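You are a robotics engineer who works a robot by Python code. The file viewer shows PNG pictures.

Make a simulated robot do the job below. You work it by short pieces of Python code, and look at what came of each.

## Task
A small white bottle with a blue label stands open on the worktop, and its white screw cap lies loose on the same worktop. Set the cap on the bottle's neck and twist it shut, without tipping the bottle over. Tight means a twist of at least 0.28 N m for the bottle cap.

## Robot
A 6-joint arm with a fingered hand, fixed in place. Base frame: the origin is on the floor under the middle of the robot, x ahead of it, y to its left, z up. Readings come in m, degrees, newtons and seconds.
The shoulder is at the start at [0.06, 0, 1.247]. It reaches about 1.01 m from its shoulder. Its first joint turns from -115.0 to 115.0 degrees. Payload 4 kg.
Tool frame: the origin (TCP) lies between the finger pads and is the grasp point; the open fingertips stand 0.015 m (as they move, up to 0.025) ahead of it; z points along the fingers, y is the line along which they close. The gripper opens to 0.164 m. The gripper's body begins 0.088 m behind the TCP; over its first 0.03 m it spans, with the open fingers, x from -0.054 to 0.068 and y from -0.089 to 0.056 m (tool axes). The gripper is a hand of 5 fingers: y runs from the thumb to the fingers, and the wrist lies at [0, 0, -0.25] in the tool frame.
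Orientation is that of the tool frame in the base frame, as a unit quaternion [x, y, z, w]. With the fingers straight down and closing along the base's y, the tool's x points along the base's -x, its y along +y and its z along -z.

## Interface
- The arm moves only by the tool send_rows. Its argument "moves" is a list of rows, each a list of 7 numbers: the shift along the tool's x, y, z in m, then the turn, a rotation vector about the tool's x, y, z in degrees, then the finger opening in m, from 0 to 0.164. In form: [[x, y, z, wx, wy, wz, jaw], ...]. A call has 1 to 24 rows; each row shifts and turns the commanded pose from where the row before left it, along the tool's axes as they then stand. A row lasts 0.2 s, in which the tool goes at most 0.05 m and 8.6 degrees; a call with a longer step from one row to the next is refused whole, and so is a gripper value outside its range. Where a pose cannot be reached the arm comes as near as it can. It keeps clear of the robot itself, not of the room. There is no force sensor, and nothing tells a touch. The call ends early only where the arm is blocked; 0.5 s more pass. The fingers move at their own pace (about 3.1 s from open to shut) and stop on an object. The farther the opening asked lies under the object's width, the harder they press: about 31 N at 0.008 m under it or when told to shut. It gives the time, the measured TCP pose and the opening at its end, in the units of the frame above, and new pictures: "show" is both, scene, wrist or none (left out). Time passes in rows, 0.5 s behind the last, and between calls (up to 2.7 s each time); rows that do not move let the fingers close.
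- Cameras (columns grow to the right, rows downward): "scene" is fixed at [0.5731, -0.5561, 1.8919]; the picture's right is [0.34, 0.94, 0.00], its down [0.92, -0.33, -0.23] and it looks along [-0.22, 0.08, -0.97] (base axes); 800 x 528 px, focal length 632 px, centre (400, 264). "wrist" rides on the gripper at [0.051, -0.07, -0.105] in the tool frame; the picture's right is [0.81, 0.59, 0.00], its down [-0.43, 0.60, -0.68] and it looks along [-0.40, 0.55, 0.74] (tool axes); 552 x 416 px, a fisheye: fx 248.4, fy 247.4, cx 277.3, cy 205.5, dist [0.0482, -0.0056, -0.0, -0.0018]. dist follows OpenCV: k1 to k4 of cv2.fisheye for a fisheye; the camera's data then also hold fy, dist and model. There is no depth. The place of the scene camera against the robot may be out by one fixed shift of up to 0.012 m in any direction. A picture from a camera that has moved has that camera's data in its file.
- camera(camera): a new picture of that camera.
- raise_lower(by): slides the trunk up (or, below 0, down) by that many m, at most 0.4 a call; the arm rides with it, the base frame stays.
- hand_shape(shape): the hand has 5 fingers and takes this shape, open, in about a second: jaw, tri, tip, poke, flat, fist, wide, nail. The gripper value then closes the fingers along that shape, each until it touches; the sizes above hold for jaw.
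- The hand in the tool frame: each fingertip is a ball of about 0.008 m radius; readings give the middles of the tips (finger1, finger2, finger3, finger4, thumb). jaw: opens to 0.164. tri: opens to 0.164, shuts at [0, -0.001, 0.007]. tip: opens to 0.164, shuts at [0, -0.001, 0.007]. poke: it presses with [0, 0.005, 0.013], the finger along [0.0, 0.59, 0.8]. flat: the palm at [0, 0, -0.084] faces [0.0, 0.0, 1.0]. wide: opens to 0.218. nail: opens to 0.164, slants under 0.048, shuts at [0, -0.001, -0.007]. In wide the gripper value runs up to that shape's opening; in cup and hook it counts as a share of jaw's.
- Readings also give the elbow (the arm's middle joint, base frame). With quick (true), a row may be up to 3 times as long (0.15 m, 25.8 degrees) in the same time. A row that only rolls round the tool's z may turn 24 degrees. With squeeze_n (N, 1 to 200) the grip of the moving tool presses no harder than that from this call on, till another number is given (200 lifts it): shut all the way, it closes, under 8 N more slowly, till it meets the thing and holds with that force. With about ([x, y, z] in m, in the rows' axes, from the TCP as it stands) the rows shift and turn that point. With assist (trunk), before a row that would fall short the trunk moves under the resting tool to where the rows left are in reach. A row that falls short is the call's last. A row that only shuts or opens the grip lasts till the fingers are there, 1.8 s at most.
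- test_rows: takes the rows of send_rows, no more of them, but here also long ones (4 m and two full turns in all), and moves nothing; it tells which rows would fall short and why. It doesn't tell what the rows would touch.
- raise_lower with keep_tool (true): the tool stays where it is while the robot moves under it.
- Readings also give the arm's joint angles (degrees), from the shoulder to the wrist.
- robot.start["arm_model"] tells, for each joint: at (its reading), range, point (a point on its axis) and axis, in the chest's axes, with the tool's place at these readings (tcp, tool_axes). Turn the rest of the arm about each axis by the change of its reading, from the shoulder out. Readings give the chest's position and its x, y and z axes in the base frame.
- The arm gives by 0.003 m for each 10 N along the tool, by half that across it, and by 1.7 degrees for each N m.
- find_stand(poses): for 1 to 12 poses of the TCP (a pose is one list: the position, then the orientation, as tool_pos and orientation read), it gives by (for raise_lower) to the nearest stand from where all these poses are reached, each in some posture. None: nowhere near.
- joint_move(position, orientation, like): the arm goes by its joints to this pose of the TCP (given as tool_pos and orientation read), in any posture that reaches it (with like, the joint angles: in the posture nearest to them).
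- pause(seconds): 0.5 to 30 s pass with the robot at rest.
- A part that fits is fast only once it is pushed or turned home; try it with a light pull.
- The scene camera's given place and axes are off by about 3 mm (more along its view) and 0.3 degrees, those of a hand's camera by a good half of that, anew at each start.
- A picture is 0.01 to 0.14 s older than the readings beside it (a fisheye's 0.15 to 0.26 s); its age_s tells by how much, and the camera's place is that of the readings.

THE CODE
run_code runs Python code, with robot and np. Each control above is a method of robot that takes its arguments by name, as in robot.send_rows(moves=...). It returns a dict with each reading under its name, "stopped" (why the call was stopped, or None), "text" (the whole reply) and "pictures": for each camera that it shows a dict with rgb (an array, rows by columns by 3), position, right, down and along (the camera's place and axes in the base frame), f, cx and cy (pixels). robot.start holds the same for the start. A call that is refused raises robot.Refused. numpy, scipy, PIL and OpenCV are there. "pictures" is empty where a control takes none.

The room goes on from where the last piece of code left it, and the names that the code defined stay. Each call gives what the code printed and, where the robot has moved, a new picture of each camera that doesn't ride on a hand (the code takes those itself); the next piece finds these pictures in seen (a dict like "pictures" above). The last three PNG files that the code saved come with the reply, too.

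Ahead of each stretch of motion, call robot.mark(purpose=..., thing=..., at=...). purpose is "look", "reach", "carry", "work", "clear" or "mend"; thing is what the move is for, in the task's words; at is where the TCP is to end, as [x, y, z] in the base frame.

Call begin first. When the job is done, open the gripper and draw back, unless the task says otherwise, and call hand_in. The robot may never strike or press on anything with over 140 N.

Request:
begin()

```text
The code runs in /workdir/runs/start0.
clock: 0.0
tool_pos: [0.5123, -0.0808, 1.234]
orientation: [0.0, 1.0, 0.0, -0.001]
finger_gap: 0.1637
shape: jaw
fingertips: [[0.0852, -0.028, 0.0074], [0.0531, 0.0731, 0.0069], [-0.0529, 0.0729, 0.0063], [-0.0843, -0.0279, 0.0067], [0.0003, -0.0902, 0.0065]]
joint angles: [10.2, 4.7, 0.0, 106.5, 0.0, 68.8, -100.2]
elbow: [0.1253, -0.0138, 1.5956]
trunk travel left (down, up): [-0.775, 0.215]
chest position: [0.0012, 0.0013, 1.2462]
chest axes: [[1.0, -0.0002, -0.001], [0.0002, 1.0, -0.0006], [0.001, 0.0006, 1.0]]
at 0 s; pictures: scene
```

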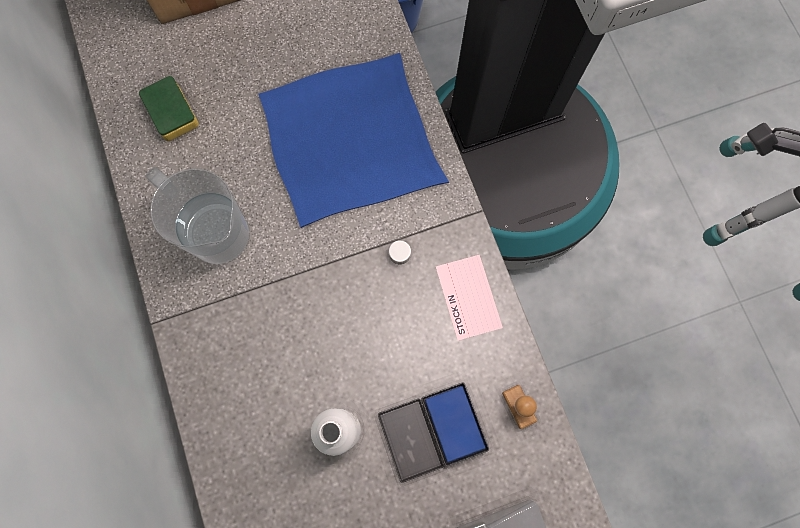

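```python
import json, cv2
from PIL import Image
s=robot.start
for k,v in s.items():
    if k!='pictures': print(k, v)
print(s['pictures'].keys())
sc=robot.camera(camera='scene'); wr=robot.camera(camera='wrist')
print(sc['text']); print(wr['text'])
for r in (sc,wr):
    for k,p in r['pictures'].items():
        print(k,{a:b for a,b in p.items() if a!='rgb'})
S=sc['pictures']['scene']; W=wr['pictures']['wrist']
Image.fromarray(W['rgb']).resize((1104,832),Image.LANCZOS).save('w0.png')
im=Image.fromarray(S['rgb'])
im.crop((290,390,390,480)).resize((1000,900),Image.BICUBIC).save('b.png')
im.crop((370,222,430,282)).resize((720,720),Image.BICUBIC).save('c.png')
```

```text
stopped None
text clock: 0.0
tool_pos: [0.5123, -0.0808, 1.234]
orientation: [0.0, 1.0, 0.0, -0.001]
finger_gap: 0.1637
shape: jaw
fingertips: [[0.0852, -0.028, 0.0074], [0.0531, 0.0731, 0.0069], [-0.0529, 0.0729, 0.0063], [-0.0843, -0.0279, 0.0067], [0.0003, -0.0902, 0.0065]]
joint angles: [10.2, 4.7, 0.0, 106.5, 0.0, 68.8, -100.2]
elbow: [0.1253, -0.0138, 1.5956]
trunk travel left (down, up): [-0.775, 0.215]
chest position: [0.0012, 0.0013, 1.2462]
chest axes: [[1.0, -0.0002, -0.001], [0.0002, 1.0, -0.0006], [0.001, 0.0006, 1.0]]
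clock 0.0
tool_pos [0.5123, -0.0808, 1.234]
orientation [0.0, 1.0, 0.0, -0.001]
finger_gap 0.1637
shape jaw
fingertips [[0.0852, -0.028, 0.0074], [0.0531, 0.0731, 0.0069], [-0.0529, 0.0729, 0.0063], [-0.0843, -0.0279, 0.0067], [0.0003, -0.0902, 0.0065]]
joint angles [10.2, 4.7, 0.0, 106.5, 0.0, 68.8, -100.2]
elbow [0.1253, -0.0138, 1.5956]
trunk travel left (down, up) [-0.775, 0.215]
chest position [0.0012, 0.0013, 1.2462]
chest axes [[1.0, -0.0002, -0.001], [0.0002, 1.0, -0.0006], [0.001, 0.0006, 1.0]]
arm_model {'at': [10.17, 4.74, 0.0, 106.51, 0.0, 68.75, -100.15], 'range': [[-112.0, 112.0], [-18.0, 155.0], [0.0, 0.0], [2.0, 147.0], [-164.0, 164.0], [-81.0, 81.0], [-172.0, 172.0]], 'point': [[0.0589, -0.0007, -0.0996], [0.0588, -0.0007, 0.0004], [0.0673, -0.0023, 0.1059], [0.1253, -0.0129, 0.3488], [0.2579, -0.0367, 0.3383], [0.5102, -0.0818, 0.239], [0.5103, -0.0818, 0.169]], 'axis': [[0.001, 0.0006, -1.0], [0.1765, 0.9843, 0.0007], [0.0, 0.0, 0.0], [0.1765, 0.9843, 0.0007], [0.9178, -0.1643, -0.3615], [0.1765, 0.9843, 0.0007], [0.001, 0.0005, -1.0]], 'slides': [False, False, False, False, False, False, False], 'tcp': [0.5105, -0.0817, -0.011], 'tool_axes': [[-1.0, 0.0002, -0.001], [0.0002, 1.0, 0.0005], [0.001, 0.0005, -1.0]]}
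dict_keys(['scene', 'wrist'])
taken
taken
scene {'position': array([ 0.5731, -0.5561,  1.8919]), 'right': array([0.3382, 0.9411, 0.    ]), 'down': array([ 0.9154, -0.329 , -0.232 ]), 'along': array([-0.2183,  0.0785, -0.9727]), 'f': 631.5, 'cx': 400.0, 'cy': 264.0, 'age_s': 0.125}
wrist {'position': array([ 0.4625, -0.1505,  1.3392]), 'right': array([-8.085e-01,  5.885e-01, -6.000e-04]), 'down': array([0.4332, 0.5958, 0.6763]), 'along': array([ 0.3984,  0.5465, -0.7366]), 'f': 248.4, 'cx': 277.3, 'cy': 205.5, 'fy': 247.4, 'dist': array([ 0.0482, -0.0056, -0.    , -0.0018]), 'model': 'fisheye', 'age_s': 0.21}
at 0 s; pictures: w0.png, b.png, c.png
```

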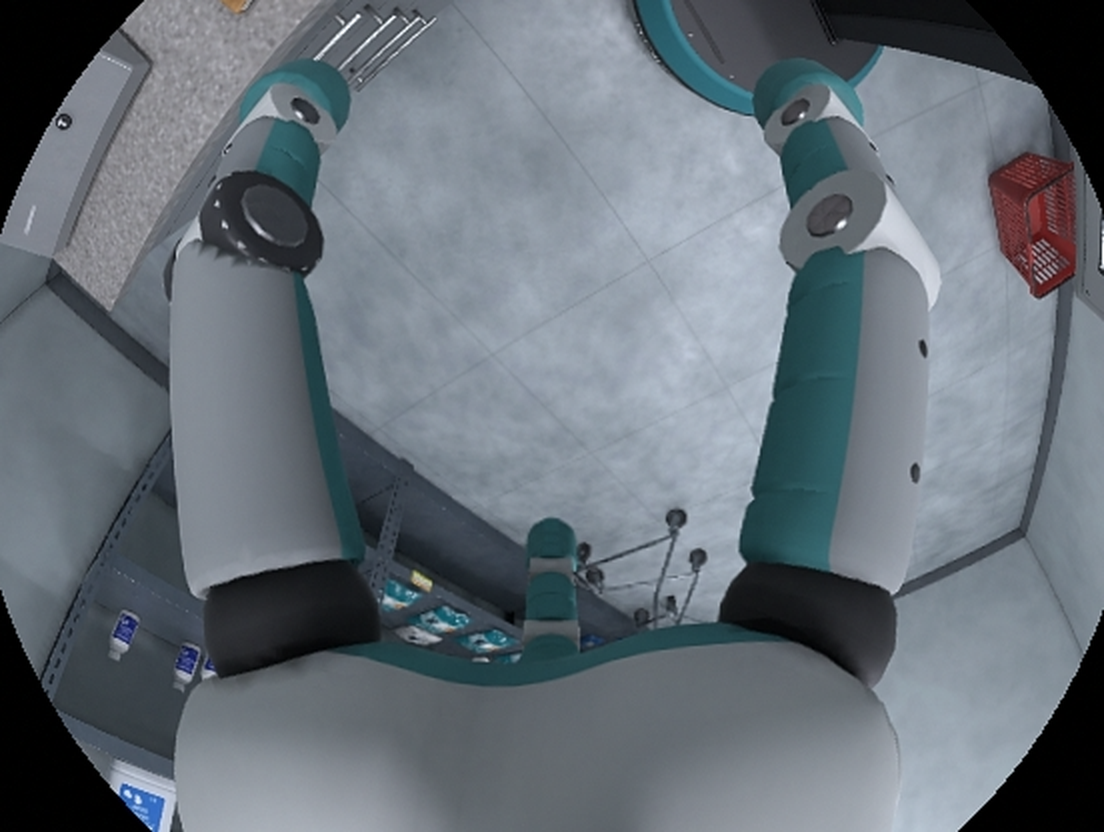

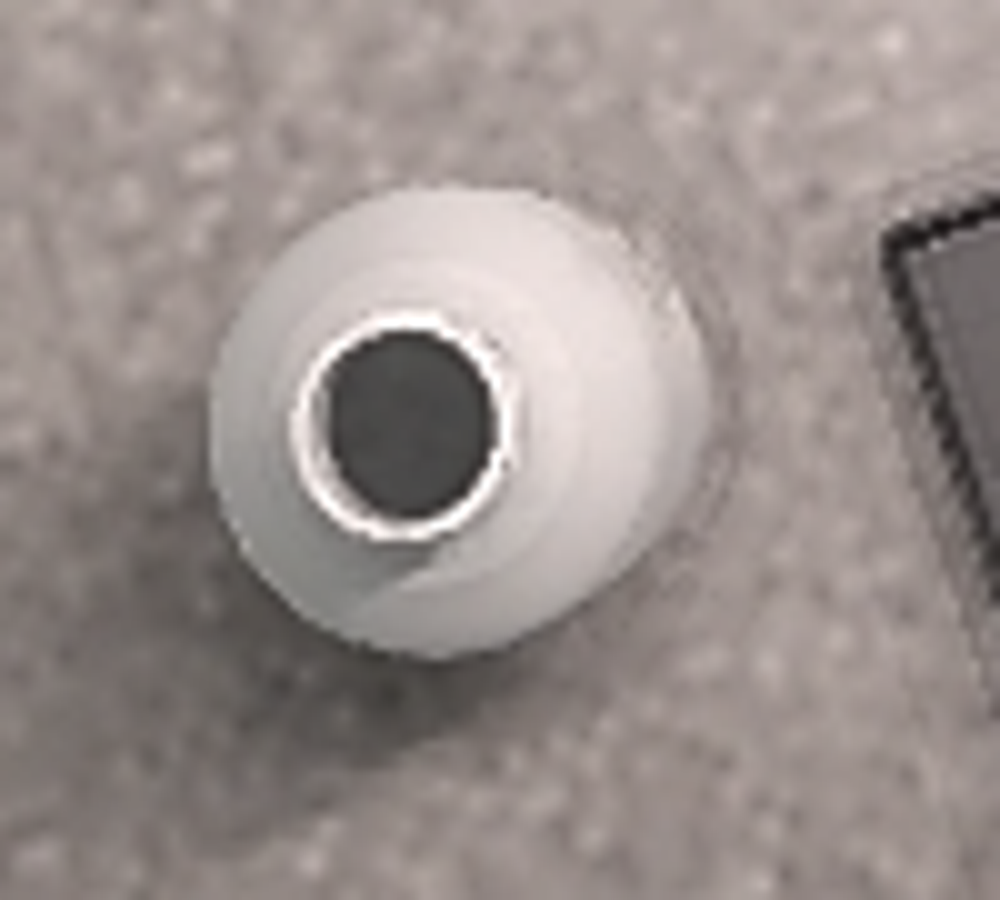

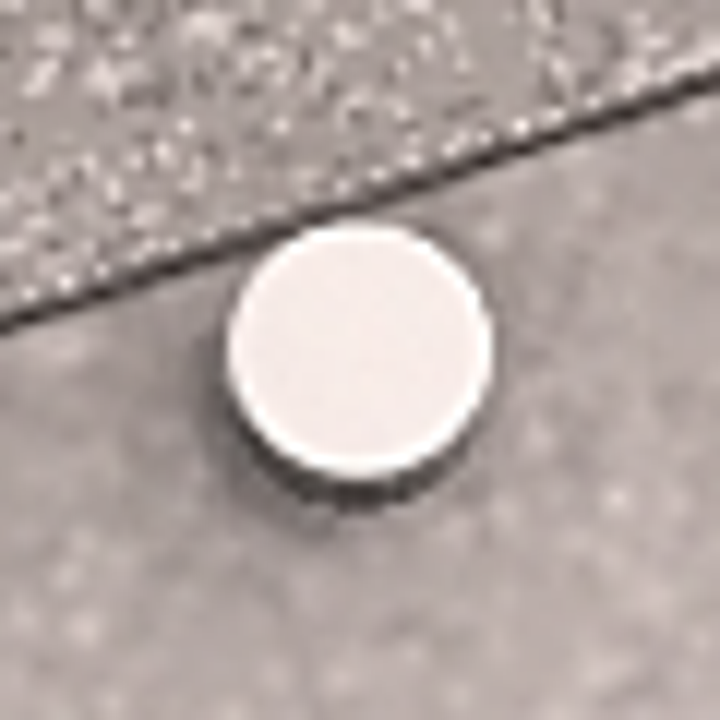

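```python
from scipy.spatial.transform import Rotation as Rot
def avg(cam,n=6):
    ps=[robot.camera(camera=cam)['pictures'][cam] for _ in range(n)]
    p=dict(ps[-1]); p['rgb']=np.mean([q['rgb'].astype(float) for q in ps],0).round().astype(np.uint8); return p
def ray(p,u,v):
    if p.get('model')=='fisheye':
        K=np.array([[p['f'],0,p['cx']],[0,p['fy'],p['cy']],[0,0,1]])
        x=(u-p['cx'])/p['f']; y=(v-p['cy'])/p['fy']; td=np.hypot(x,y); t=td; k=p['dist']
        for _ in range(30):
            t=t-(t*(1+k[0]*t**2+k[1]*t**4+k[2]*t**6+k[3]*t**8)-td)/(1+3*k[0]*t**2+5*k[1]*t**4+7*k[2]*t**6+9*k[3]*t**8)
        d=np.array([x/td*np.sin(t),y/td*np.sin(t),np.cos(t)])
    else:
        d=np.array([(u-p['cx'])/p['f'],(v-p['cy'])/p['f'],1])
    d=d[0]*np.array(p['right'])+d[1]*np.array(p['down'])+d[2]*np.array(p['along'])
    return np.array(p['position']),d/np.linalg.norm(d)
def proj(p,X):
    X=np.asarray(X,float)-p['position']; c=np.stack([X@p['right'],X@p['down'],X@p['along']],-1)
    if p.get('model')=='fisheye':
        r=np.hypot(c[...,0],c[...,1]); t=np.arctan2(r,c[...,2]); k=p['dist']
        td=t*(1+k[0]*t**2+k[1]*t**4+k[2]*t**6+k[3]*t**8)
        return np.stack([p['cx']+p['f']*td*c[...,0]/r,p['cy']+p['fy']*td*c[...,1]/r],-1)
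    return np.stack([p['cx']+p['f']*c[...,0]/c[...,2],p['cy']+p['f']*c[...,1]/c[...,2]],-1)
def onz(p,u,v,z):
    o,d=ray(p,u,v); return o+d*(z-o[2])/d[2]
def tri(*rs):
    A=np.zeros((3,3));b=np.zeros(3)
    for o,d in rs:
        M=np.eye(3)-np.outer(d,d);A+=M;b+=M@o
    X=np.linalg.solve(A,b); return X,[float(np.linalg.norm(np.cross(X-o,d))) for o,d in rs]
def crop(p,box,k,name,grid=10):
    from PIL import ImageDraw
    im=Image.fromarray(p['rgb']).crop(box).resize(((box[2]-box[0])*k,(box[3]-box[1])*k),Image.BICUBIC)
    d=ImageDraw.Draw(im)
    if grid:
        for x in range(-(-box[0]//grid)*grid,box[2],grid):
            X=(x-box[0]+.5)*k; d.line([X,0,X,8],fill='red'); d.text((X+2,8),str(x),fill='red')
        for y in range(-(-box[1]//grid)*grid,box[3],grid):
            Y=(y-box[1]+.5)*k; d.line([0,Y,8,Y],fill='red'); d.text((10,Y-4),str(y),fill='red')
    if name: im.save(name)
    return im
S0=avg('scene'); W0=avg('wrist')
crop(W0,(0,0,200,170),6,'a.png'); crop(S0,(440,370,640,528),6,'b.png'); crop(S0,(0,0,800,528),2,'c.png',50)
for z in (0.75,0.85,0.9,0.95):
    print(z,onz(S0,400,251,z+.015),onz(S0,331,432,z+.1), onz(S0,484,212,z),onz(S0,612,527,z))
```

```text
0.75 [ 0.29700608 -0.45682168  0.765     ] [ 0.56128908 -0.66876182  0.85      ] [ 0.2753006  -0.27975697  0.75      ] [ 0.86833745 -0.28121084  0.75      ]
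0.85 [ 0.32150638 -0.46563154  0.865     ] [ 0.56242267 -0.65794871  0.95      ] [ 0.30137988 -0.30395725  0.85      ] [ 0.84248252 -0.3052838   0.85      ]
0.9 [ 0.33375653 -0.47003647  0.915     ] [ 0.56298947 -0.65254215  1.        ] [ 0.31441953 -0.31605739  0.9       ] [ 0.82955505 -0.31732029  0.9       ]
0.95 [ 0.34600668 -0.4744414   0.965     ] [ 0.56355627 -0.6471356   1.05      ] [ 0.32745917 -0.32815753  0.95      ] [ 0.81662759 -0.32935677  0.95      ]
at 0 s; pictures: a.png, b.png, c.png
```

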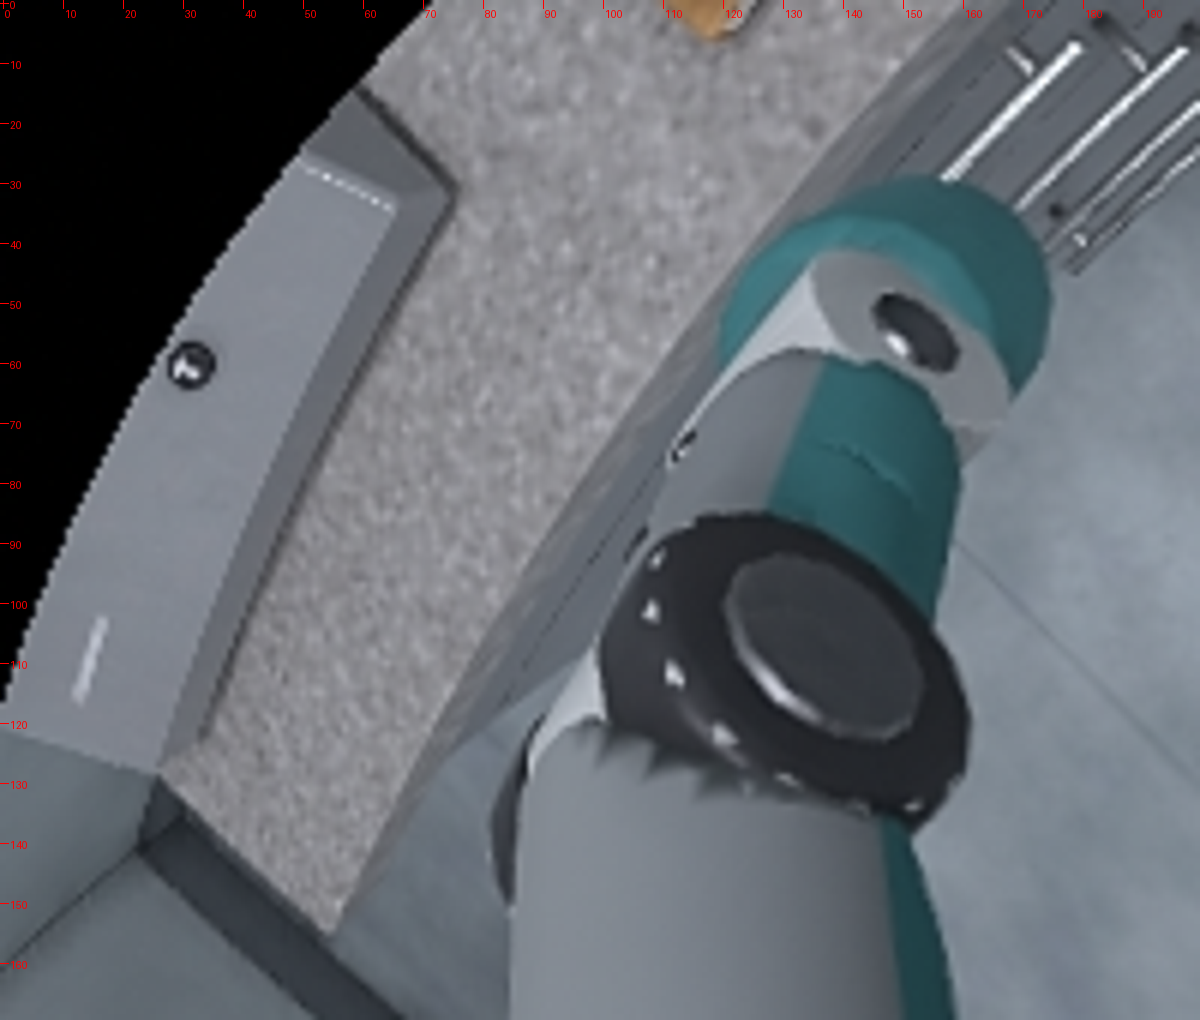

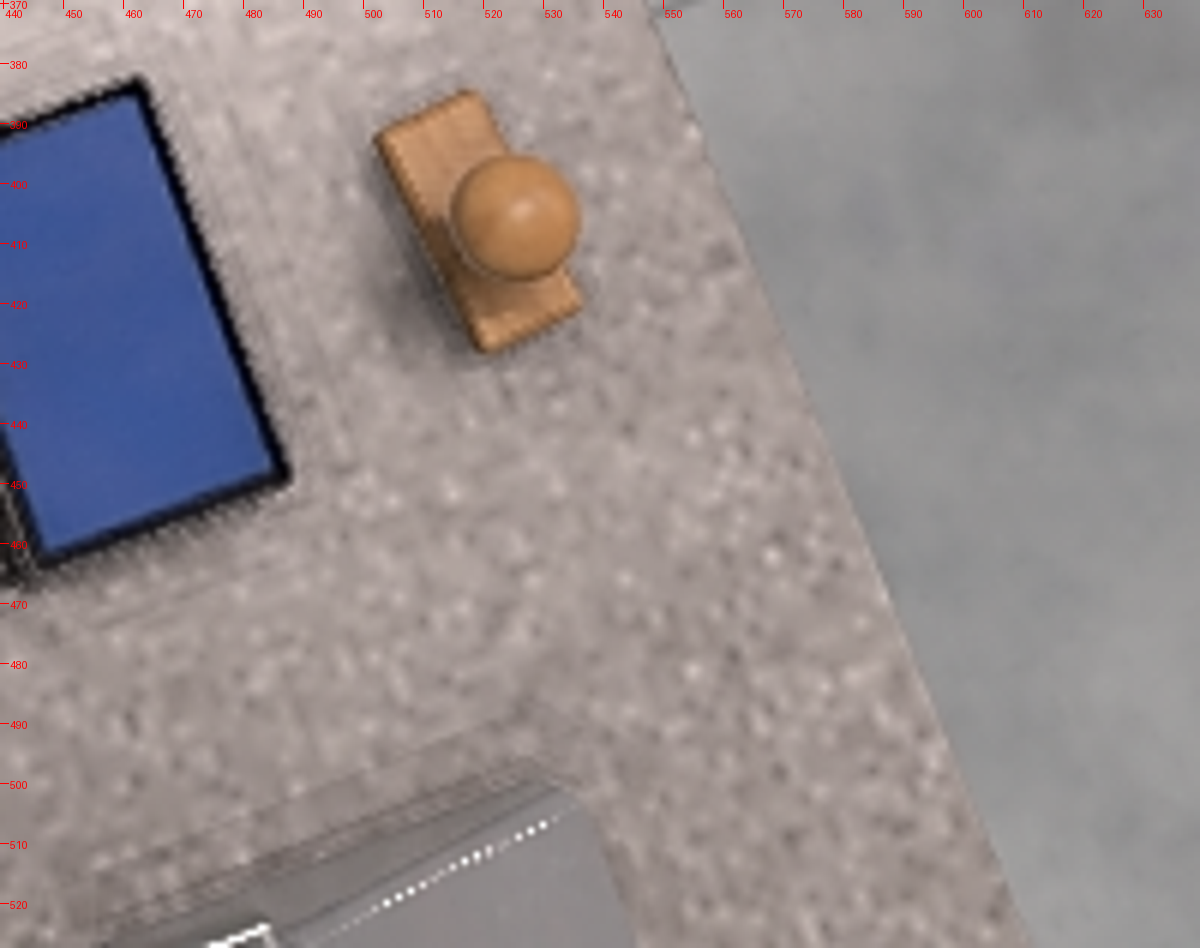

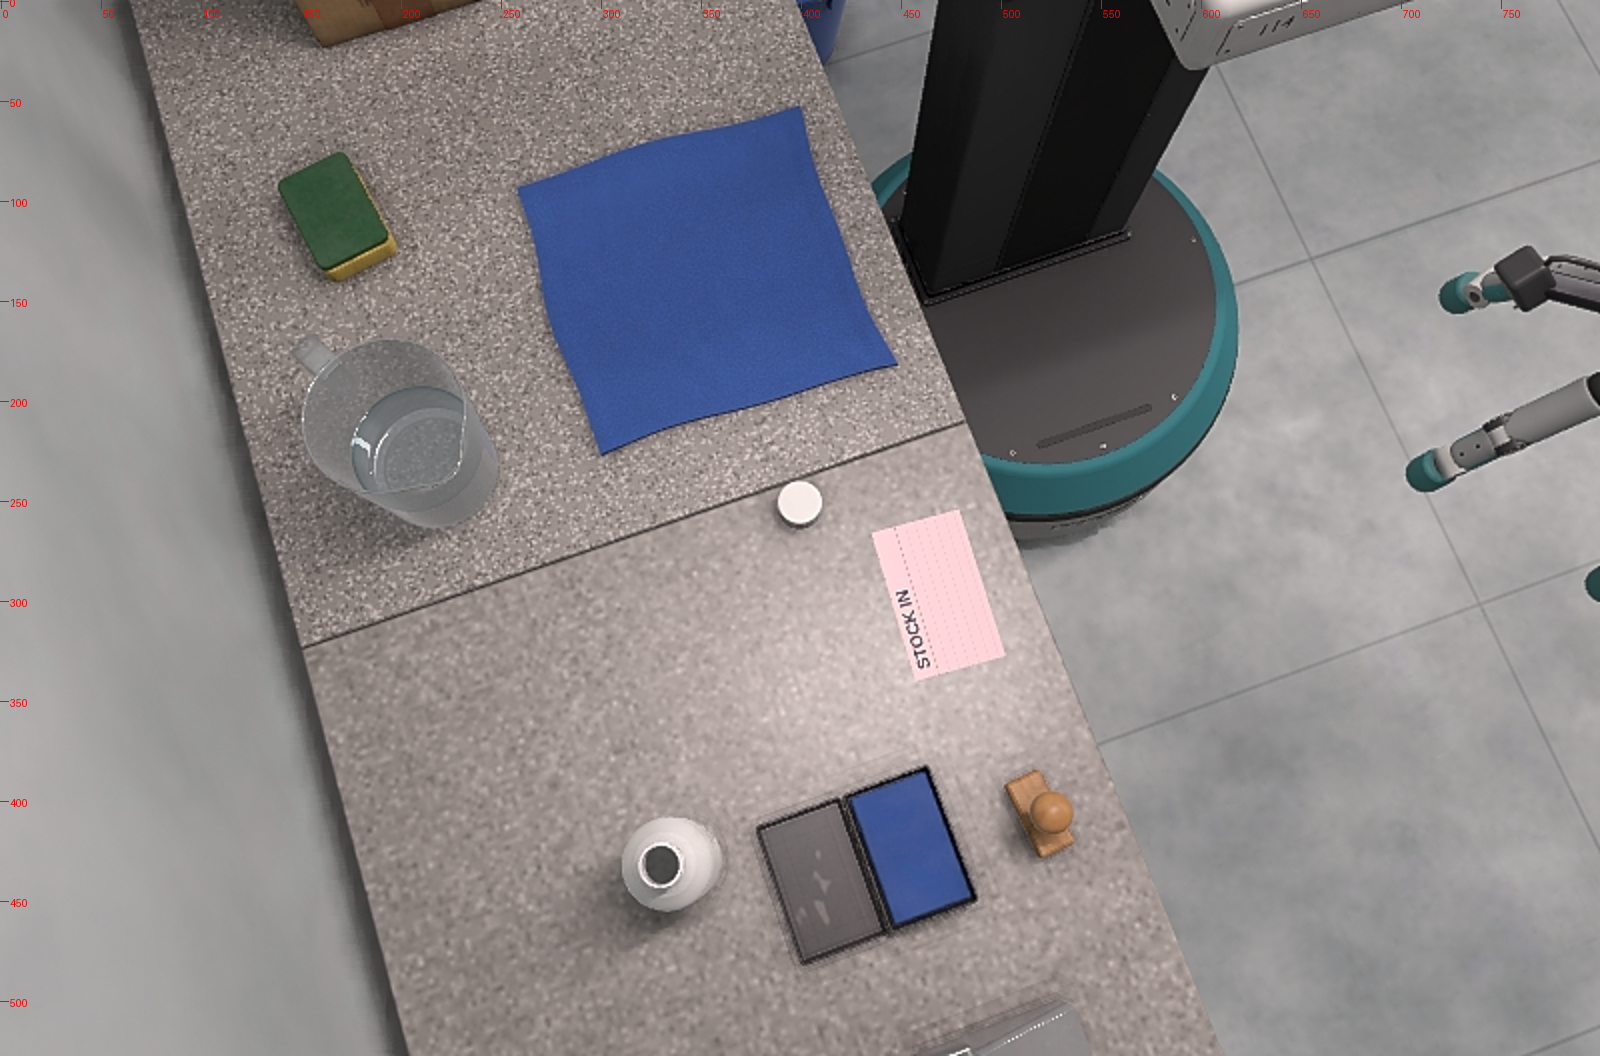

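```python
for z in (0.8,0.85,0.9,0.95,1.0):
    print(z,[onz(W0,u,v,z).round(3) for u,v in ((154,1.5),(118,50),(83,100),(55,154))],onz(S0,547,371,z).round(3),onz(S0,611,526,z).round(3))
print(tri(ray(W0,65.5,35),ray(S0,536,503)))
print(tri(ray(W0,75,31),ray(S0,527,497)))
print(tri(ray(W0,118,6),ray(S0,536.5,419.5)))
# finger check
R=Rot.from_quat(s['orientation']); 
tips=R.apply(s['fingertips'])+s['tool_pos']
print(proj(S0,tips)); print(proj(W0,tips))
```

```text
0.8 [array([ 0.627, -0.344,  0.8  ]), array([ 0.763, -0.336,  0.8  ]), array([ 0.939, -0.34 ,  0.8  ]), array([ 1.19, -0.34,  0.8 ])] [ 0.59  -0.295  0.8  ] [ 0.853 -0.294  0.8  ]
0.85 [array([ 0.611, -0.326,  0.85 ]), array([ 0.735, -0.318,  0.85 ]), array([ 0.895, -0.322,  0.85 ]), array([ 1.122, -0.323,  0.85 ])] [ 0.589 -0.307  0.85 ] [ 0.841 -0.306  0.85 ]
0.9 [array([ 0.596, -0.308,  0.9  ]), array([ 0.707, -0.301,  0.9  ]), array([ 0.851, -0.305,  0.9  ]), array([ 1.055, -0.305,  0.9  ])] [ 0.588 -0.319  0.9  ] [ 0.828 -0.318  0.9  ]
0.95 [array([ 0.581, -0.29 ,  0.95 ]), array([ 0.68 , -0.284,  0.95 ]), array([ 0.807, -0.287,  0.95 ]), array([ 0.988, -0.288,  0.95 ])] [ 0.588 -0.331  0.95 ] [ 0.815 -0.33   0.95 ]
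1.0 [array([ 0.566, -0.272,  1.   ]), array([ 0.652, -0.267,  1.   ]), array([ 0.763, -0.269,  1.   ]), array([ 0.92, -0.27,  1.  ])] [ 0.587 -0.343  1.   ] [ 0.802 -0.342  1.   ]
(array([ 0.7580614 , -0.4118482 ,  0.91234485]), [0.0007923253175183248, 0.0007923253175183177])
(array([ 0.75365683, -0.41533183,  0.88209464]), [0.001962930558567033, 0.001962930558567071])
(array([ 0.65108464, -0.36076258,  0.890622  ]), [1.8321420222616285e-06, 1.832142022512412e-06])
[[728.65675664 152.09838704]
 [822.11724521 148.66155141]
 [869.08842374 233.39785891]
 [800.38764875 290.62883357]
 [712.85070507 237.9098998 ]]
[[396.60485772  57.00926359]
 [402.63720199 216.86839281]
 [278.46789113 270.59108877]
 [155.49365387 215.92861978]
 [159.73565028  56.18885199]]
at 0 s; pictures: none, as the robot has not moved
```

```python
ZT=0.872
B0=onz(S0,330.2,432.3,1.0); C0=onz(S0,399.6,250.8,ZT+.018); print(B0,C0)
for uv in ((379,414),(463,383),(487,450),(402,482),(436,266),(458,340)): print(onz(S0,*uv,ZT+.005).round(3))
RD=Rot.from_quat([0,1,0,0])
SH=np.array([0.06,0.0006])
def ori(yaw=0,tilt=0,az=None):
    R=Rot.from_euler('z',yaw,degrees=True)*RD
    if tilt:
        a=np.radians(az); ax=np.array([np.sin(a),-np.cos(a),0])
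        R=Rot.from_rotvec(ax*np.radians(tilt))*R
    return R
AZ=np.degrees(np.arctan2(B0[1]-SH[1],B0[0]-SH[0])); print(AZ,np.hypot(*(B0[:2]-SH)), ori(0,20,AZ).apply([0,0,1]))
for tilt in (0,10,15,17,20):
    for z in (1.01,0.94):
        r=robot.find_stand(poses=[[B0[0],B0[1],z]+list(ori(0,tilt,AZ).as_quat())]); print(tilt,z,r['text'])
for xy in ((0.45,-0.57),(0.47,-0.59)):
    r=robot.find_stand(poses=[[xy[0],xy[1],z]+list(ori(y).as_quat()) for z in (0.99,1.08) for y in (20,-90,-180,-290)]); print(xy,r['text'])
```

```text
[ 0.56299609 -0.65369446  1.        ] [ 0.32709095 -0.46833652  0.89      ]
[ 0.561 -0.587  0.877]
[ 0.561 -0.446  0.877]
[ 0.669 -0.448  0.877]
[ 0.668 -0.587  0.877]
[ 0.369 -0.419  0.877]
[ 0.495 -0.429  0.877]
-52.44832054576558 0.8252916510991447 [ 0.20845333 -0.27115491 -0.93969262]
0 1.01 by: None
0 0.94 by: None
10 1.01 by: None
10 0.94 by: None
15 1.01 by: None
15 0.94 by: None
17 1.01 by: None
17 0.94 by: None
20 1.01 by: None
20 0.94 by: None
(0.45, -0.57) by: 0.0
(0.47, -0.59) by: None
at 0 s; pictures: scene
```

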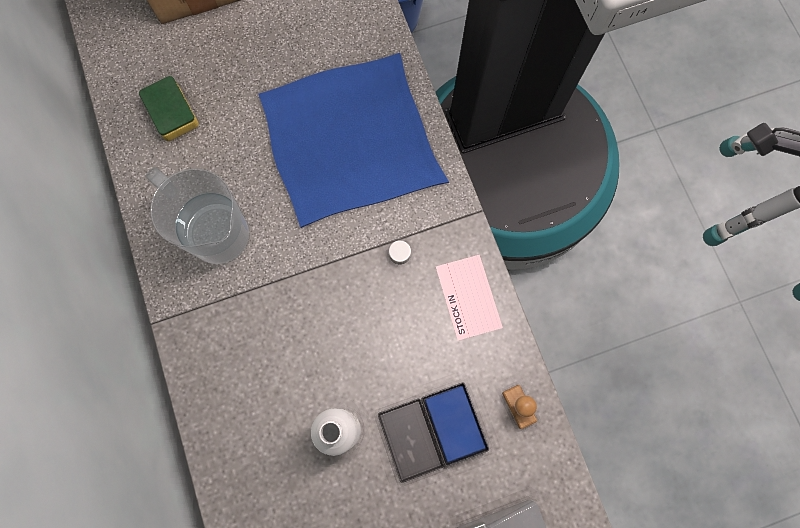

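```python
cmdP=np.array(s['tool_pos']); cmdR=RD
def row(P0,R0,P1,R1,j):
    return list(R0.inv().apply(np.array(P1)-P0))+list(np.degrees((R0.inv()*R1).as_rotvec()))+[j]
for tilt in (20,23,26,30,35,40):
    for z in (0.99,0.94):
        r=robot.test_rows(moves=[row(cmdP,cmdR,[B0[0],B0[1],z],ori(0,tilt,AZ),.16)]); 
        print(tilt,z,r['text'].replace('\n',' | '), robot.find_stand(poses=[[B0[0],B0[1],z]+list(ori(0,tilt,AZ).as_quat())])['text'])
u=np.array([np.cos(np.radians(AZ)),np.sin(np.radians(AZ))])
for d in (0.68,0.70,0.72,0.74,0.755):
    p=SH+u*d
    r=robot.test_rows(moves=[row(cmdP,cmdR,[p[0],p[1],1.0],ori(0),.16)]); print(d,r['text'].replace('\n',' | '))
```

```text
20 0.99 every row is in reach | fingertips at the last pose, as now bent (base frame): [[0.48, -0.685, 0.975], [0.514, -0.587, 0.954], [0.618, -0.584, 0.976], [0.646, -0.68, 1.01], [0.561, -0.742, 1.009]] by: None
20 0.94 every row is in reach | fingertips at the last pose, as now bent (base frame): [[0.48, -0.685, 0.925], [0.514, -0.587, 0.904], [0.618, -0.584, 0.926], [0.646, -0.68, 0.96], [0.561, -0.742, 0.959]] by: None
23 0.99 every row is in reach | fingertips at the last pose, as now bent (base frame): [[0.48, -0.686, 0.973], [0.515, -0.589, 0.95], [0.618, -0.585, 0.975], [0.645, -0.679, 1.014], [0.56, -0.742, 1.013]] by: None
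23 0.94 every row is in reach | fingertips at the last pose, as now bent (base frame): [[0.48, -0.686, 0.923], [0.515, -0.589, 0.9], [0.618, -0.585, 0.925], [0.645, -0.679, 0.964], [0.56, -0.742, 0.963]] by: None
26 0.99 every row is in reach | fingertips at the last pose, as now bent (base frame): [[0.481, -0.687, 0.972], [0.517, -0.591, 0.945], [0.619, -0.585, 0.974], [0.645, -0.678, 1.017], [0.56, -0.741, 1.016]] by: 0.0
26 0.94 every row is in reach | fingertips at the last pose, as now bent (base frame): [[0.481, -0.687, 0.922], [0.517, -0.591, 0.895], [0.619, -0.585, 0.924], [0.645, -0.678, 0.967], [0.56, -0.741, 0.966]] by: 0.0
30 0.99 every row is in reach | fingertips at the last pose, as now bent (base frame): [[0.482, -0.688, 0.97], [0.519, -0.593, 0.94], [0.619, -0.586, 0.972], [0.643, -0.677, 1.022], [0.559, -0.739, 1.021]] by: 0.0
30 0.94 every row is in reach | fingertips at the last pose, as now bent (base frame): [[0.482, -0.688, 0.92], [0.519, -0.593, 0.89], [0.619, -0.586, 0.922], [0.643, -0.677, 0.972], [0.559, -0.739, 0.971]] by: 0.0
35 0.99 every row is in reach | fingertips at the last pose, as now bent (base frame): [[0.483, -0.689, 0.969], [0.522, -0.597, 0.934], [0.621, -0.588, 0.971], [0.642, -0.675, 1.028], [0.557, -0.737, 1.026]] by: 0.0
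35 0.94 every row is in reach | fingertips at the last pose, as now bent (base frame): [[0.483, -0.689, 0.919], [0.522, -0.597, 0.884], [0.621, -0.588, 0.921], [0.642, -0.675, 0.978], [0.557, -0.737, 0.976]] by: -0.1
40 0.99 every row is in reach | fingertips at the last pose, as now bent (base frame): [[0.484, -0.691, 0.967], [0.525, -0.601, 0.928], [0.622, -0.589, 0.969], [0.639, -0.672, 1.033], [0.555, -0.734, 1.032]] by: 0.0
40 0.94 every row is in reach | fingertips at the last pose, as now bent (base frame): [[0.484, -0.691, 0.917], [0.525, -0.601, 0.878], [0.622, -0.589, 0.919], [0.639, -0.672, 0.983], [0.555, -0.734, 0.982]] by: -0.1
0.68 every row is in reach | fingertips at the last pose, as now bent (base frame): [[0.389, -0.567, 0.994], [0.421, -0.466, 0.994], [0.527, -0.466, 0.994], [0.559, -0.567, 0.994], [0.474, -0.629, 0.994]]
0.7 every row is in reach | fingertips at the last pose, as now bent (base frame): [[0.401, -0.583, 0.994], [0.433, -0.482, 0.994], [0.539, -0.482, 0.994], [0.571, -0.583, 0.994], [0.486, -0.645, 0.994]]
0.72 every row is in reach | fingertips at the last pose, as now bent (base frame): [[0.413, -0.598, 0.994], [0.445, -0.497, 0.994], [0.551, -0.497, 0.994], [0.583, -0.598, 0.994], [0.498, -0.66, 0.994]]
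0.74 every row is in reach | fingertips at the last pose, as now bent (base frame): [[0.425, -0.614, 0.994], [0.457, -0.513, 0.994], [0.563, -0.513, 0.994], [0.595, -0.614, 0.994], [0.51, -0.676, 0.994]]
0.755 every row is in reach | fingertips at the last pose, as now bent (base frame): [[0.434, -0.626, 0.994], [0.466, -0.525, 0.994], [0.572, -0.525, 0.994], [0.604, -0.626, 0.994], [0.519, -0.688, 0.994]]
at 0 s; pictures: scene
```

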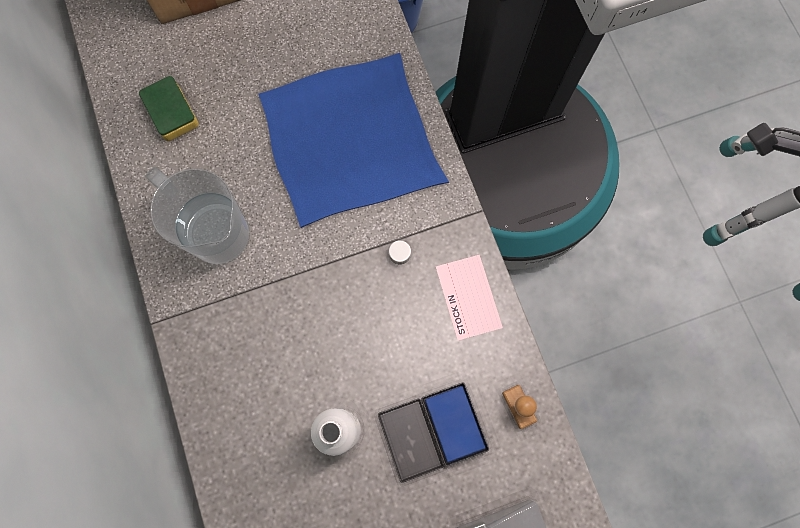

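```python
for d in (0.765,0.78,0.825):
    p=SH+u*d
    r=robot.test_rows(moves=[row(cmdP,cmdR,[p[0],p[1],1.0],ori(0),.16)]); print(d,r['text'].split('\n')[0][:250])
cmdJ=0.164
def ease(t): return t*t*(3-2*t)
def bez(pts,t):
    pts=[np.array(p,float) for p in pts]
    while len(pts)>1: pts=[a+(b-a)*t for a,b in zip(pts,pts[1:])]
    return pts[0]
def path(ctrl,R1,j1,n,P0=None,R0=None,j0=None,rot_span=(0,1),jaw_span=(0,1),e=ease):
    P0=cmdP if P0 is None else P0; R0=cmdR if R0 is None else R0; j0=cmdJ if j0 is None else j0
    pts=[P0]+list(ctrl); ts=np.linspace(0,1,400); c=np.array([bez(pts,t) for t in ts])
    L=np.r_[0,np.cumsum(np.linalg.norm(np.diff(c,axis=0),axis=1))]; rv=(R0.inv()*R1).as_rotvec(); out=[]
    for i in range(1,n+1):
        t=i/n; a=e(t)
        P=bez(pts,np.interp(a*L[-1],L,ts)) if L[-1]>1e-9 else P0
        ar=e(np.clip((t-rot_span[0])/(rot_span[1]-rot_span[0]),0,1)); aj=np.clip((t-jaw_span[0])/(jaw_span[1]-jaw_span[0]),0,1)
        out.append((P,R0*Rot.from_rotvec(rv*ar),j0+(j1-j0)*aj))
    return out
def rows(wps):
    P,R=cmdP,cmdR; out=[]
    for P1,R1,j in wps:
        out.append([float(x) for x in row(P,R,P1,R1,j)]); P,R=P1,R1
    return out
def report(r):
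    global last
    last=r
    Rm=Rot.from_quat(r['orientation'])
    print('t',r['clock'],'stopped',r['stopped'],'pos',r['tool_pos'],'err',(np.array(r['tool_pos'])-cmdP).round(4),'rot err',np.degrees((cmdR.inv()*Rm).as_rotvec()).round(2),'gap',r['finger_gap'])
    print(' joints',r['joint angles'],'chest',r['chest position']); print(' tips',r['fingertips'])
def go(wps,test=True,**kw):
    global cmdP,cmdR,cmdJ
    m=rows(wps)
    if test:
        t=robot.test_rows(moves=m)['text']
        if not t.startswith('every row is in reach'): print('NOT SENT',t); return None
    r=robot.send_rows(moves=m,**kw)
    cmdP,cmdR,cmdJ=np.array(wps[-1][0]),wps[-1][1],wps[-1][2]
    report(r)
    if r['stopped']: print(r['text'])
    return r
RB=ori(0,20,AZ); zb=RB.apply([0,0,1])
G=np.array([B0[0],B0[1],0.945]); PRE=G-0.135*zb
robot.mark(purpose='reach',thing='bottle',at=[float(x) for x in G])
r=go(path([[0.51,-0.57,1.22],PRE],RB,0.164,19))
W1=avg('wrist',4); crop(W1,(0,0,552,416),2,'a.png',50)
```

```text
0.765 would fall short: row 1 (row 1: joint 5 at its end (1 is at the shoulder); short by 0.005 m and 0.0 degrees; no clear posture reaches the last pose from here; it does with the tool turned by [-11.0, -11.0, 0.0] degrees about the base axes; with assis
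0.78 would fall short: row 1 (row 1: joint 5 at its end (1 is at the shoulder); short by 0.025 m and 0.0 degrees; no clear posture reaches the last pose from here; it does with the tool turned by [-30.0, 0.0, 0.0] degrees about the base axes; with assist 
0.825 would fall short: row 1 (row 1: joint 5 at its end (1 is at the shoulder); short by 0.085 m and 0.0 degrees; no clear posture reaches the last pose from here; it does with the tool turned by [-21.0, -21.0, 0.0] degrees about the base axes; with assis
t 4.3 stopped None pos [0.5349, -0.6184, 1.0718] err [ 0.     -0.0013 -0.0001] rot err [ 0.01 -0.05 -0.23] gap 0.1637
 joints [52.5, 52.8, 0.0, 59.9, 0.0, 47.2, -142.7] chest [0.0013, -0.0013, 1.2463]
 tips [[0.0852, -0.028, 0.0074], [0.0531, 0.0731, 0.0069], [-0.0529, 0.0729, 0.0063], [-0.0843, -0.0279, 0.0067], [0.0003, -0.0902, 0.0065]]
at 4 s; pictures: scene, a.png
```

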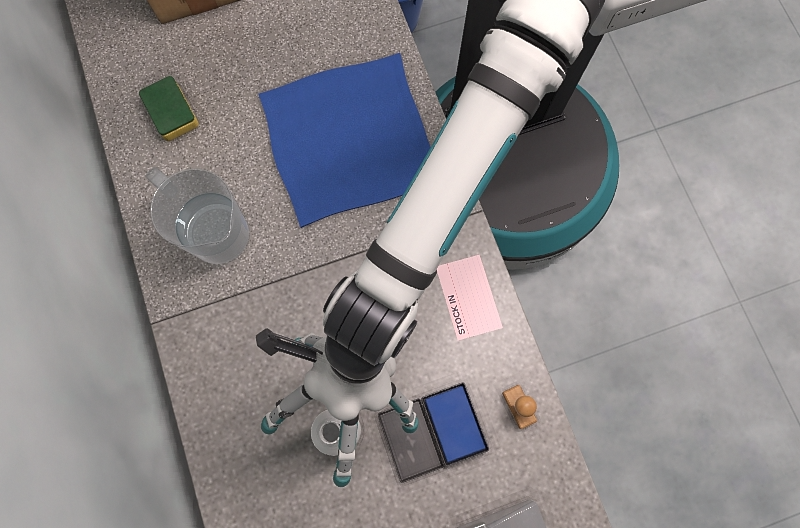

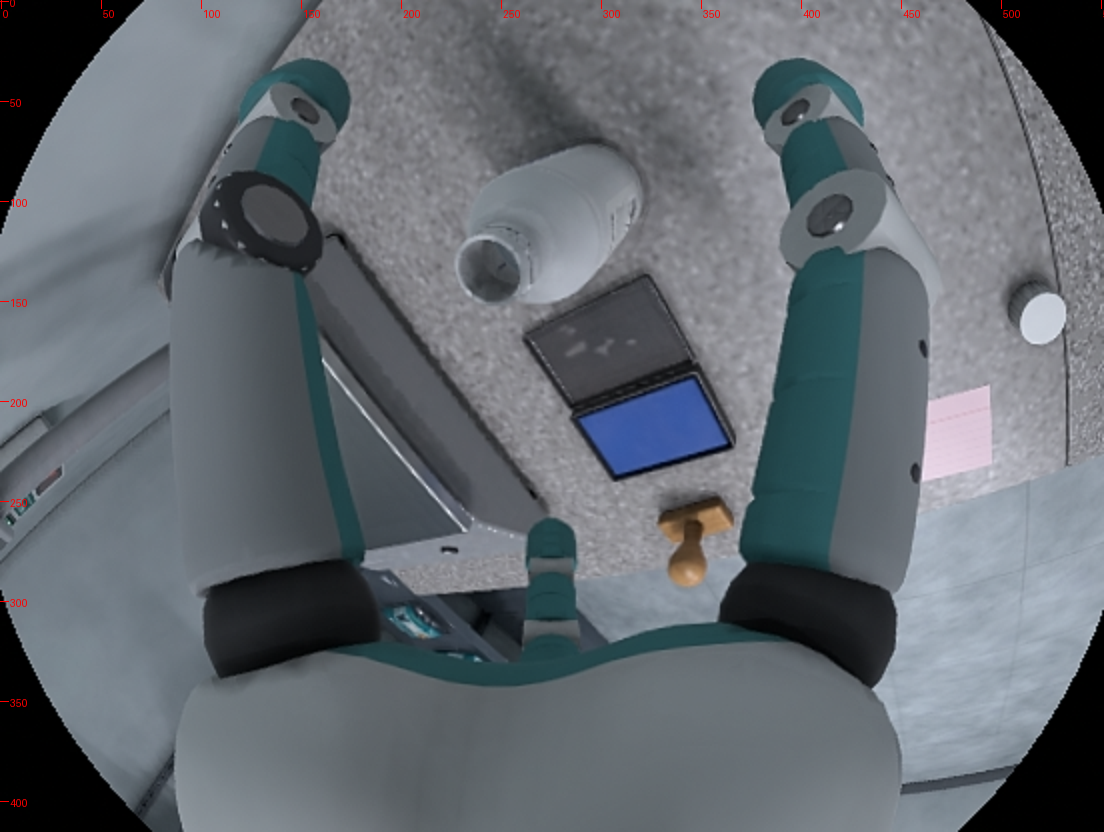

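```python
S1=avg('scene',4)
crop(W1,(215,55,335,165),9,'a.png'); crop(W1,(492,130,545,182),16,'b.png',5); crop(S1,(250,380,430,500),6,'c.png')
print('neck',tri(ray(W1,244.5,133.5),ray(S0,330.2,432.3)))
print('cap',tri(ray(W1,520.5,159),ray(S0,399.6,250.8)))
print('card corner',tri(ray(W1,494,192.5),ray(S0,436,266)), tri(ray(W1,495.5,232),ray(S0,479.5,255)))
print('pad',tri(ray(W1,323,136.5),ray(S0,378.5,413.5)),tri(ray(W1,262,168.5),ray(S0,402,482)),tri(ray(W1,367,222),ray(S0,463,383)))
print('knob',tri(ray(W1,343.5,283),ray(S0,525.5,405.5)))
```

```text
neck (array([ 0.56355093, -0.65261341,  1.02224724]), [0.0013793004111189156, 0.001379300411118834])
cap (array([ 0.3268701 , -0.46692447,  0.88108526]), [0.0020249049108126433, 0.002024904910812789])
card corner (array([ 0.36796585, -0.41738773,  0.86369079]), [0.002002030050476449, 0.002002030050476423]) (array([ 0.37422875, -0.34246037,  0.86525798]), [0.001032536241304358, 0.0010325362413042339])
pad (array([ 0.5616033 , -0.58929394,  0.87244143]), [0.0025148114766652286, 0.0025148114766653166]) (array([ 0.66913172, -0.58835825,  0.8743403 ]), [0.001356756671548694, 0.001356756671548872]) (array([ 0.56252531, -0.44701603,  0.87963157]), [0.0016695821874553218, 0.0016695821874553706])
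knob (array([ 0.6258098 , -0.37696114,  0.92816756]), [0.0022749373288997793, 0.0022749373288998105])
at 4 s; pictures: a.png, b.png, c.png
```

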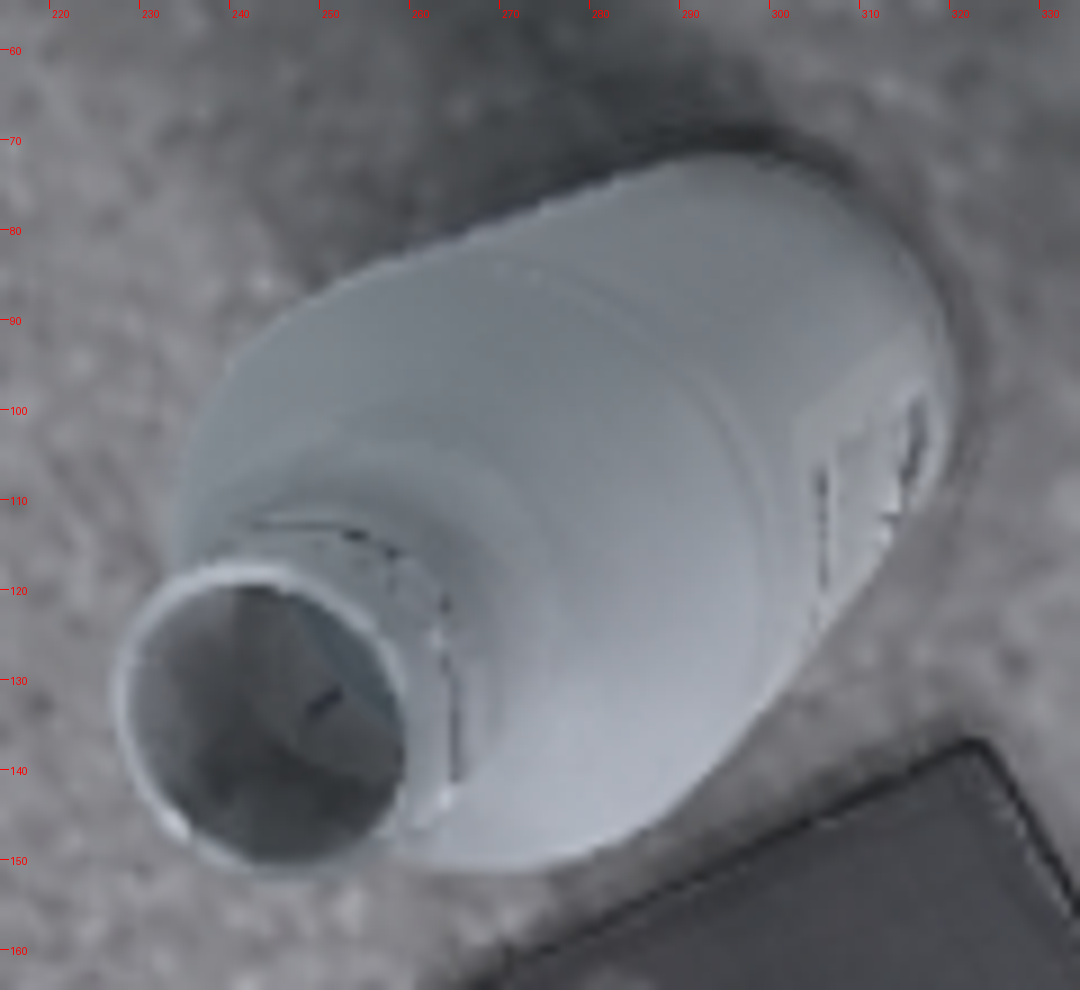

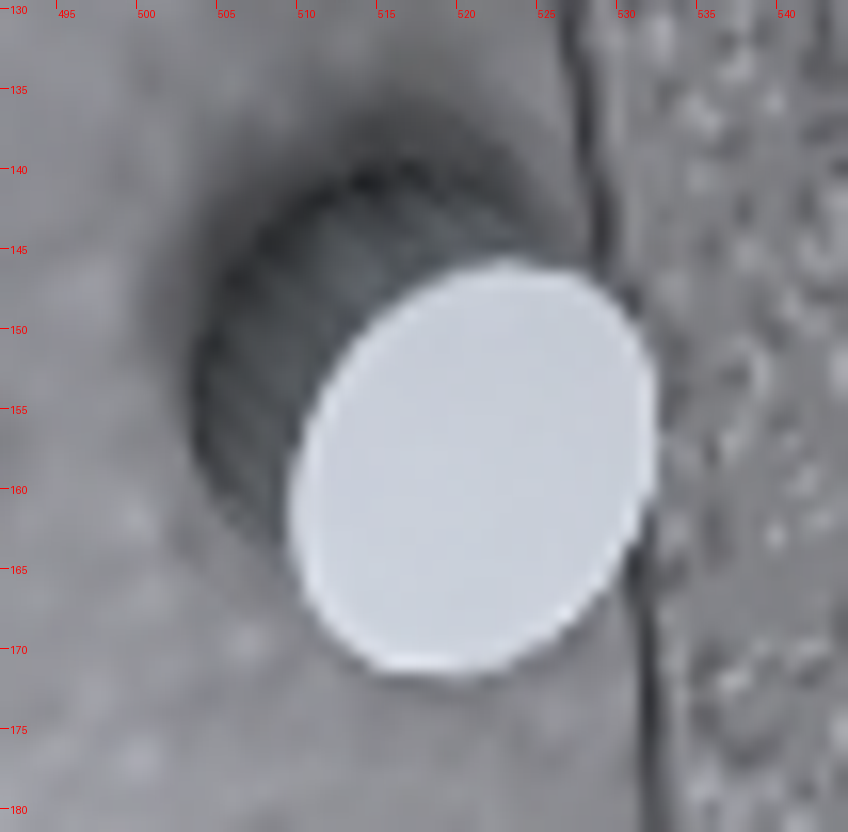

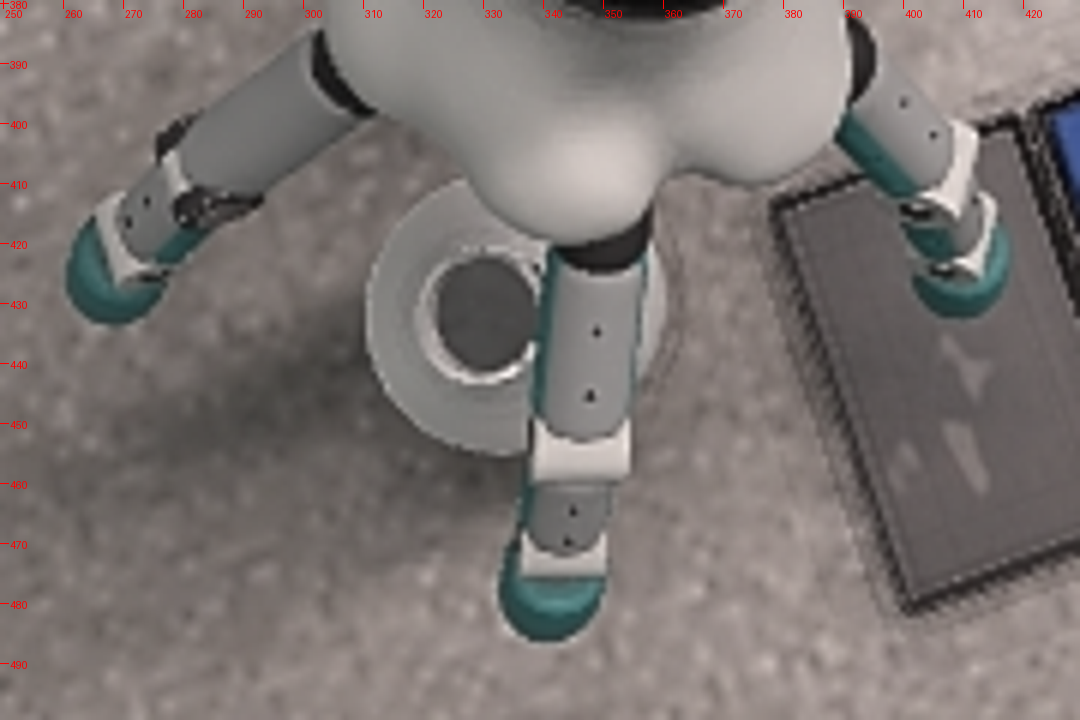

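```python
from matplotlib.path import Path as MP
```

```text
Traceback (most recent call last):
  File "code8", line 2, in <module>
    from matplotlib.path import Path as MP
ModuleNotFoundError: No module named 'matplotlib'
at 4 s; pictures: none, as the robot has not moved
```

```python
from scipy.optimize import least_squares
from PIL import ImageDraw
def px(pts,box,k): return np.array(pts)/k+np.array(box[:2])-0.5
th=np.linspace(0,2*np.pi,180)
def circ(c,r): return np.array(c)+r*np.stack([np.cos(th),np.sin(th),0*th],1)
box=(215,55,335,165)
rim=px([(111,690),(125,630),(165,583),(240,560),(310,575),(370,620),(400,680),(330,868),(280,880),(200,858),(135,785)],box,9)
def fitc(p,pts,z):
    X=np.array([onz(p,u_,v_,z) for u_,v_ in pts])[:,:2]
    f=least_squares(lambda q:np.hypot(*(X-q[:2]).T)-q[2],[*X.mean(0),.015]); return f.x.round(4),np.abs(f.fun).max().round(4)
for z in (1.018,1.022,1.026): print(z,fitc(W1,rim,z))
sil=px([(170,570),(180,470),(205,400),(240,350),(300,305),(380,265),(480,230),(600,185),(680,158),(740,152),(820,172),(890,230),(940,310),(957,400),(940,480),(880,560),(820,640),(760,715),(700,780),(640,830),(570,862),(500,873),(420,866),(350,862),(280,882),(200,860),(135,787),(109,690),(125,628)],box,9).astype(np.float32)
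Bc=np.array([0.5635,-0.6535])
for z in np.arange(0.86,1.025,0.008):
    rr=0.005
    while all(cv2.pointPolygonTest(sil,(float(a),float(b)),True)>-0.3 for a,b in proj(W1,circ([*Bc,z],rr))): rr+=0.0005
    print(round(z,3),round(rr,4))
def overlay(p,box,k,curves,name):
    im=crop(p,box,k,None); d=ImageDraw.Draw(im)
    for c in curves:
        q=(proj(p,c)-np.array(box[:2])+.5)*k; d.line([tuple(x) for x in q],fill='red')
    im.save(name)
overlay(W1,box,9,[circ([*Bc,z],r_) for z,r_ in ((.866,.033),(.95,.034),(.97,.034),(1.0,.016),(1.01,.016),(1.022,.015))],'a.png')
cb=(492,130,545,182)
top=px([(288,510),(305,410),(360,330),(430,280),(510,260),(590,280),(640,335),(658,420),(640,520),(580,610),(500,665),(420,675),(340,645)],cb,16)
bot=px([(196,450),(193,380),(215,290),(270,220),(340,178),(410,163),(480,185)],cb,16)
for z in (0.879,0.881,0.883): print('top',z,fitc(W1,top,z))
for z in (0.86,0.862,0.864,0.866): print('bot',z,[np.hypot(*(onz(W1,a,b,z)[:2]-fitc(W1,top,.881)[0][:2])).round(4) for a,b in bot])
```

```text
1.018 (array([ 0.5684, -0.6534,  0.0145]), np.float64(0.0005))
1.022 (array([ 0.5658, -0.6535,  0.0141]), np.float64(0.0005))
1.026 (array([ 0.5631, -0.6537,  0.0138]), np.float64(0.0005))
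0.86 0.025
0.868 0.027
0.876 0.029
0.884 0.031
0.892 0.0315
0.9 0.0315
0.908 0.0315
0.916 0.0315
0.924 0.0315
0.932 0.0315
0.94 0.0315
0.948 0.0315
0.956 0.0315
0.964 0.0315
0.972 0.0315
0.98 0.031
0.988 0.0285
0.996 0.0245
1.004 0.0205
1.012 0.0175
1.02 0.015
top 0.879 (array([ 0.3268, -0.4648,  0.0184]), np.float64(0.0003))
top 0.881 (array([ 0.3277, -0.4661,  0.0183]), np.float64(0.0003))
top 0.883 (array([ 0.3286, -0.4674,  0.0182]), np.float64(0.0003))
bot 0.86 [np.float64(0.0178), np.float64(0.0175), np.float64(0.0178), np.float64(0.0176), np.float64(0.0175), np.float64(0.0181), np.float64(0.0186)]
bot 0.862 [np.float64(0.0185), np.float64(0.0185), np.float64(0.0191), np.float64(0.0189), np.float64(0.0186), np.float64(0.0188), np.float64(0.0187)]
bot 0.864 [np.float64(0.0192), np.float64(0.0196), np.float64(0.0205), np.float64(0.0203), np.float64(0.0198), np.float64(0.0196), np.float64(0.0189)]
bot 0.866 [np.float64(0.02), np.float64(0.0207), np.float64(0.0218), np.float64(0.0216), np.float64(0.021), np.float64(0.0204), np.float64(0.0192)]
at 4 s; pictures: a.png
```

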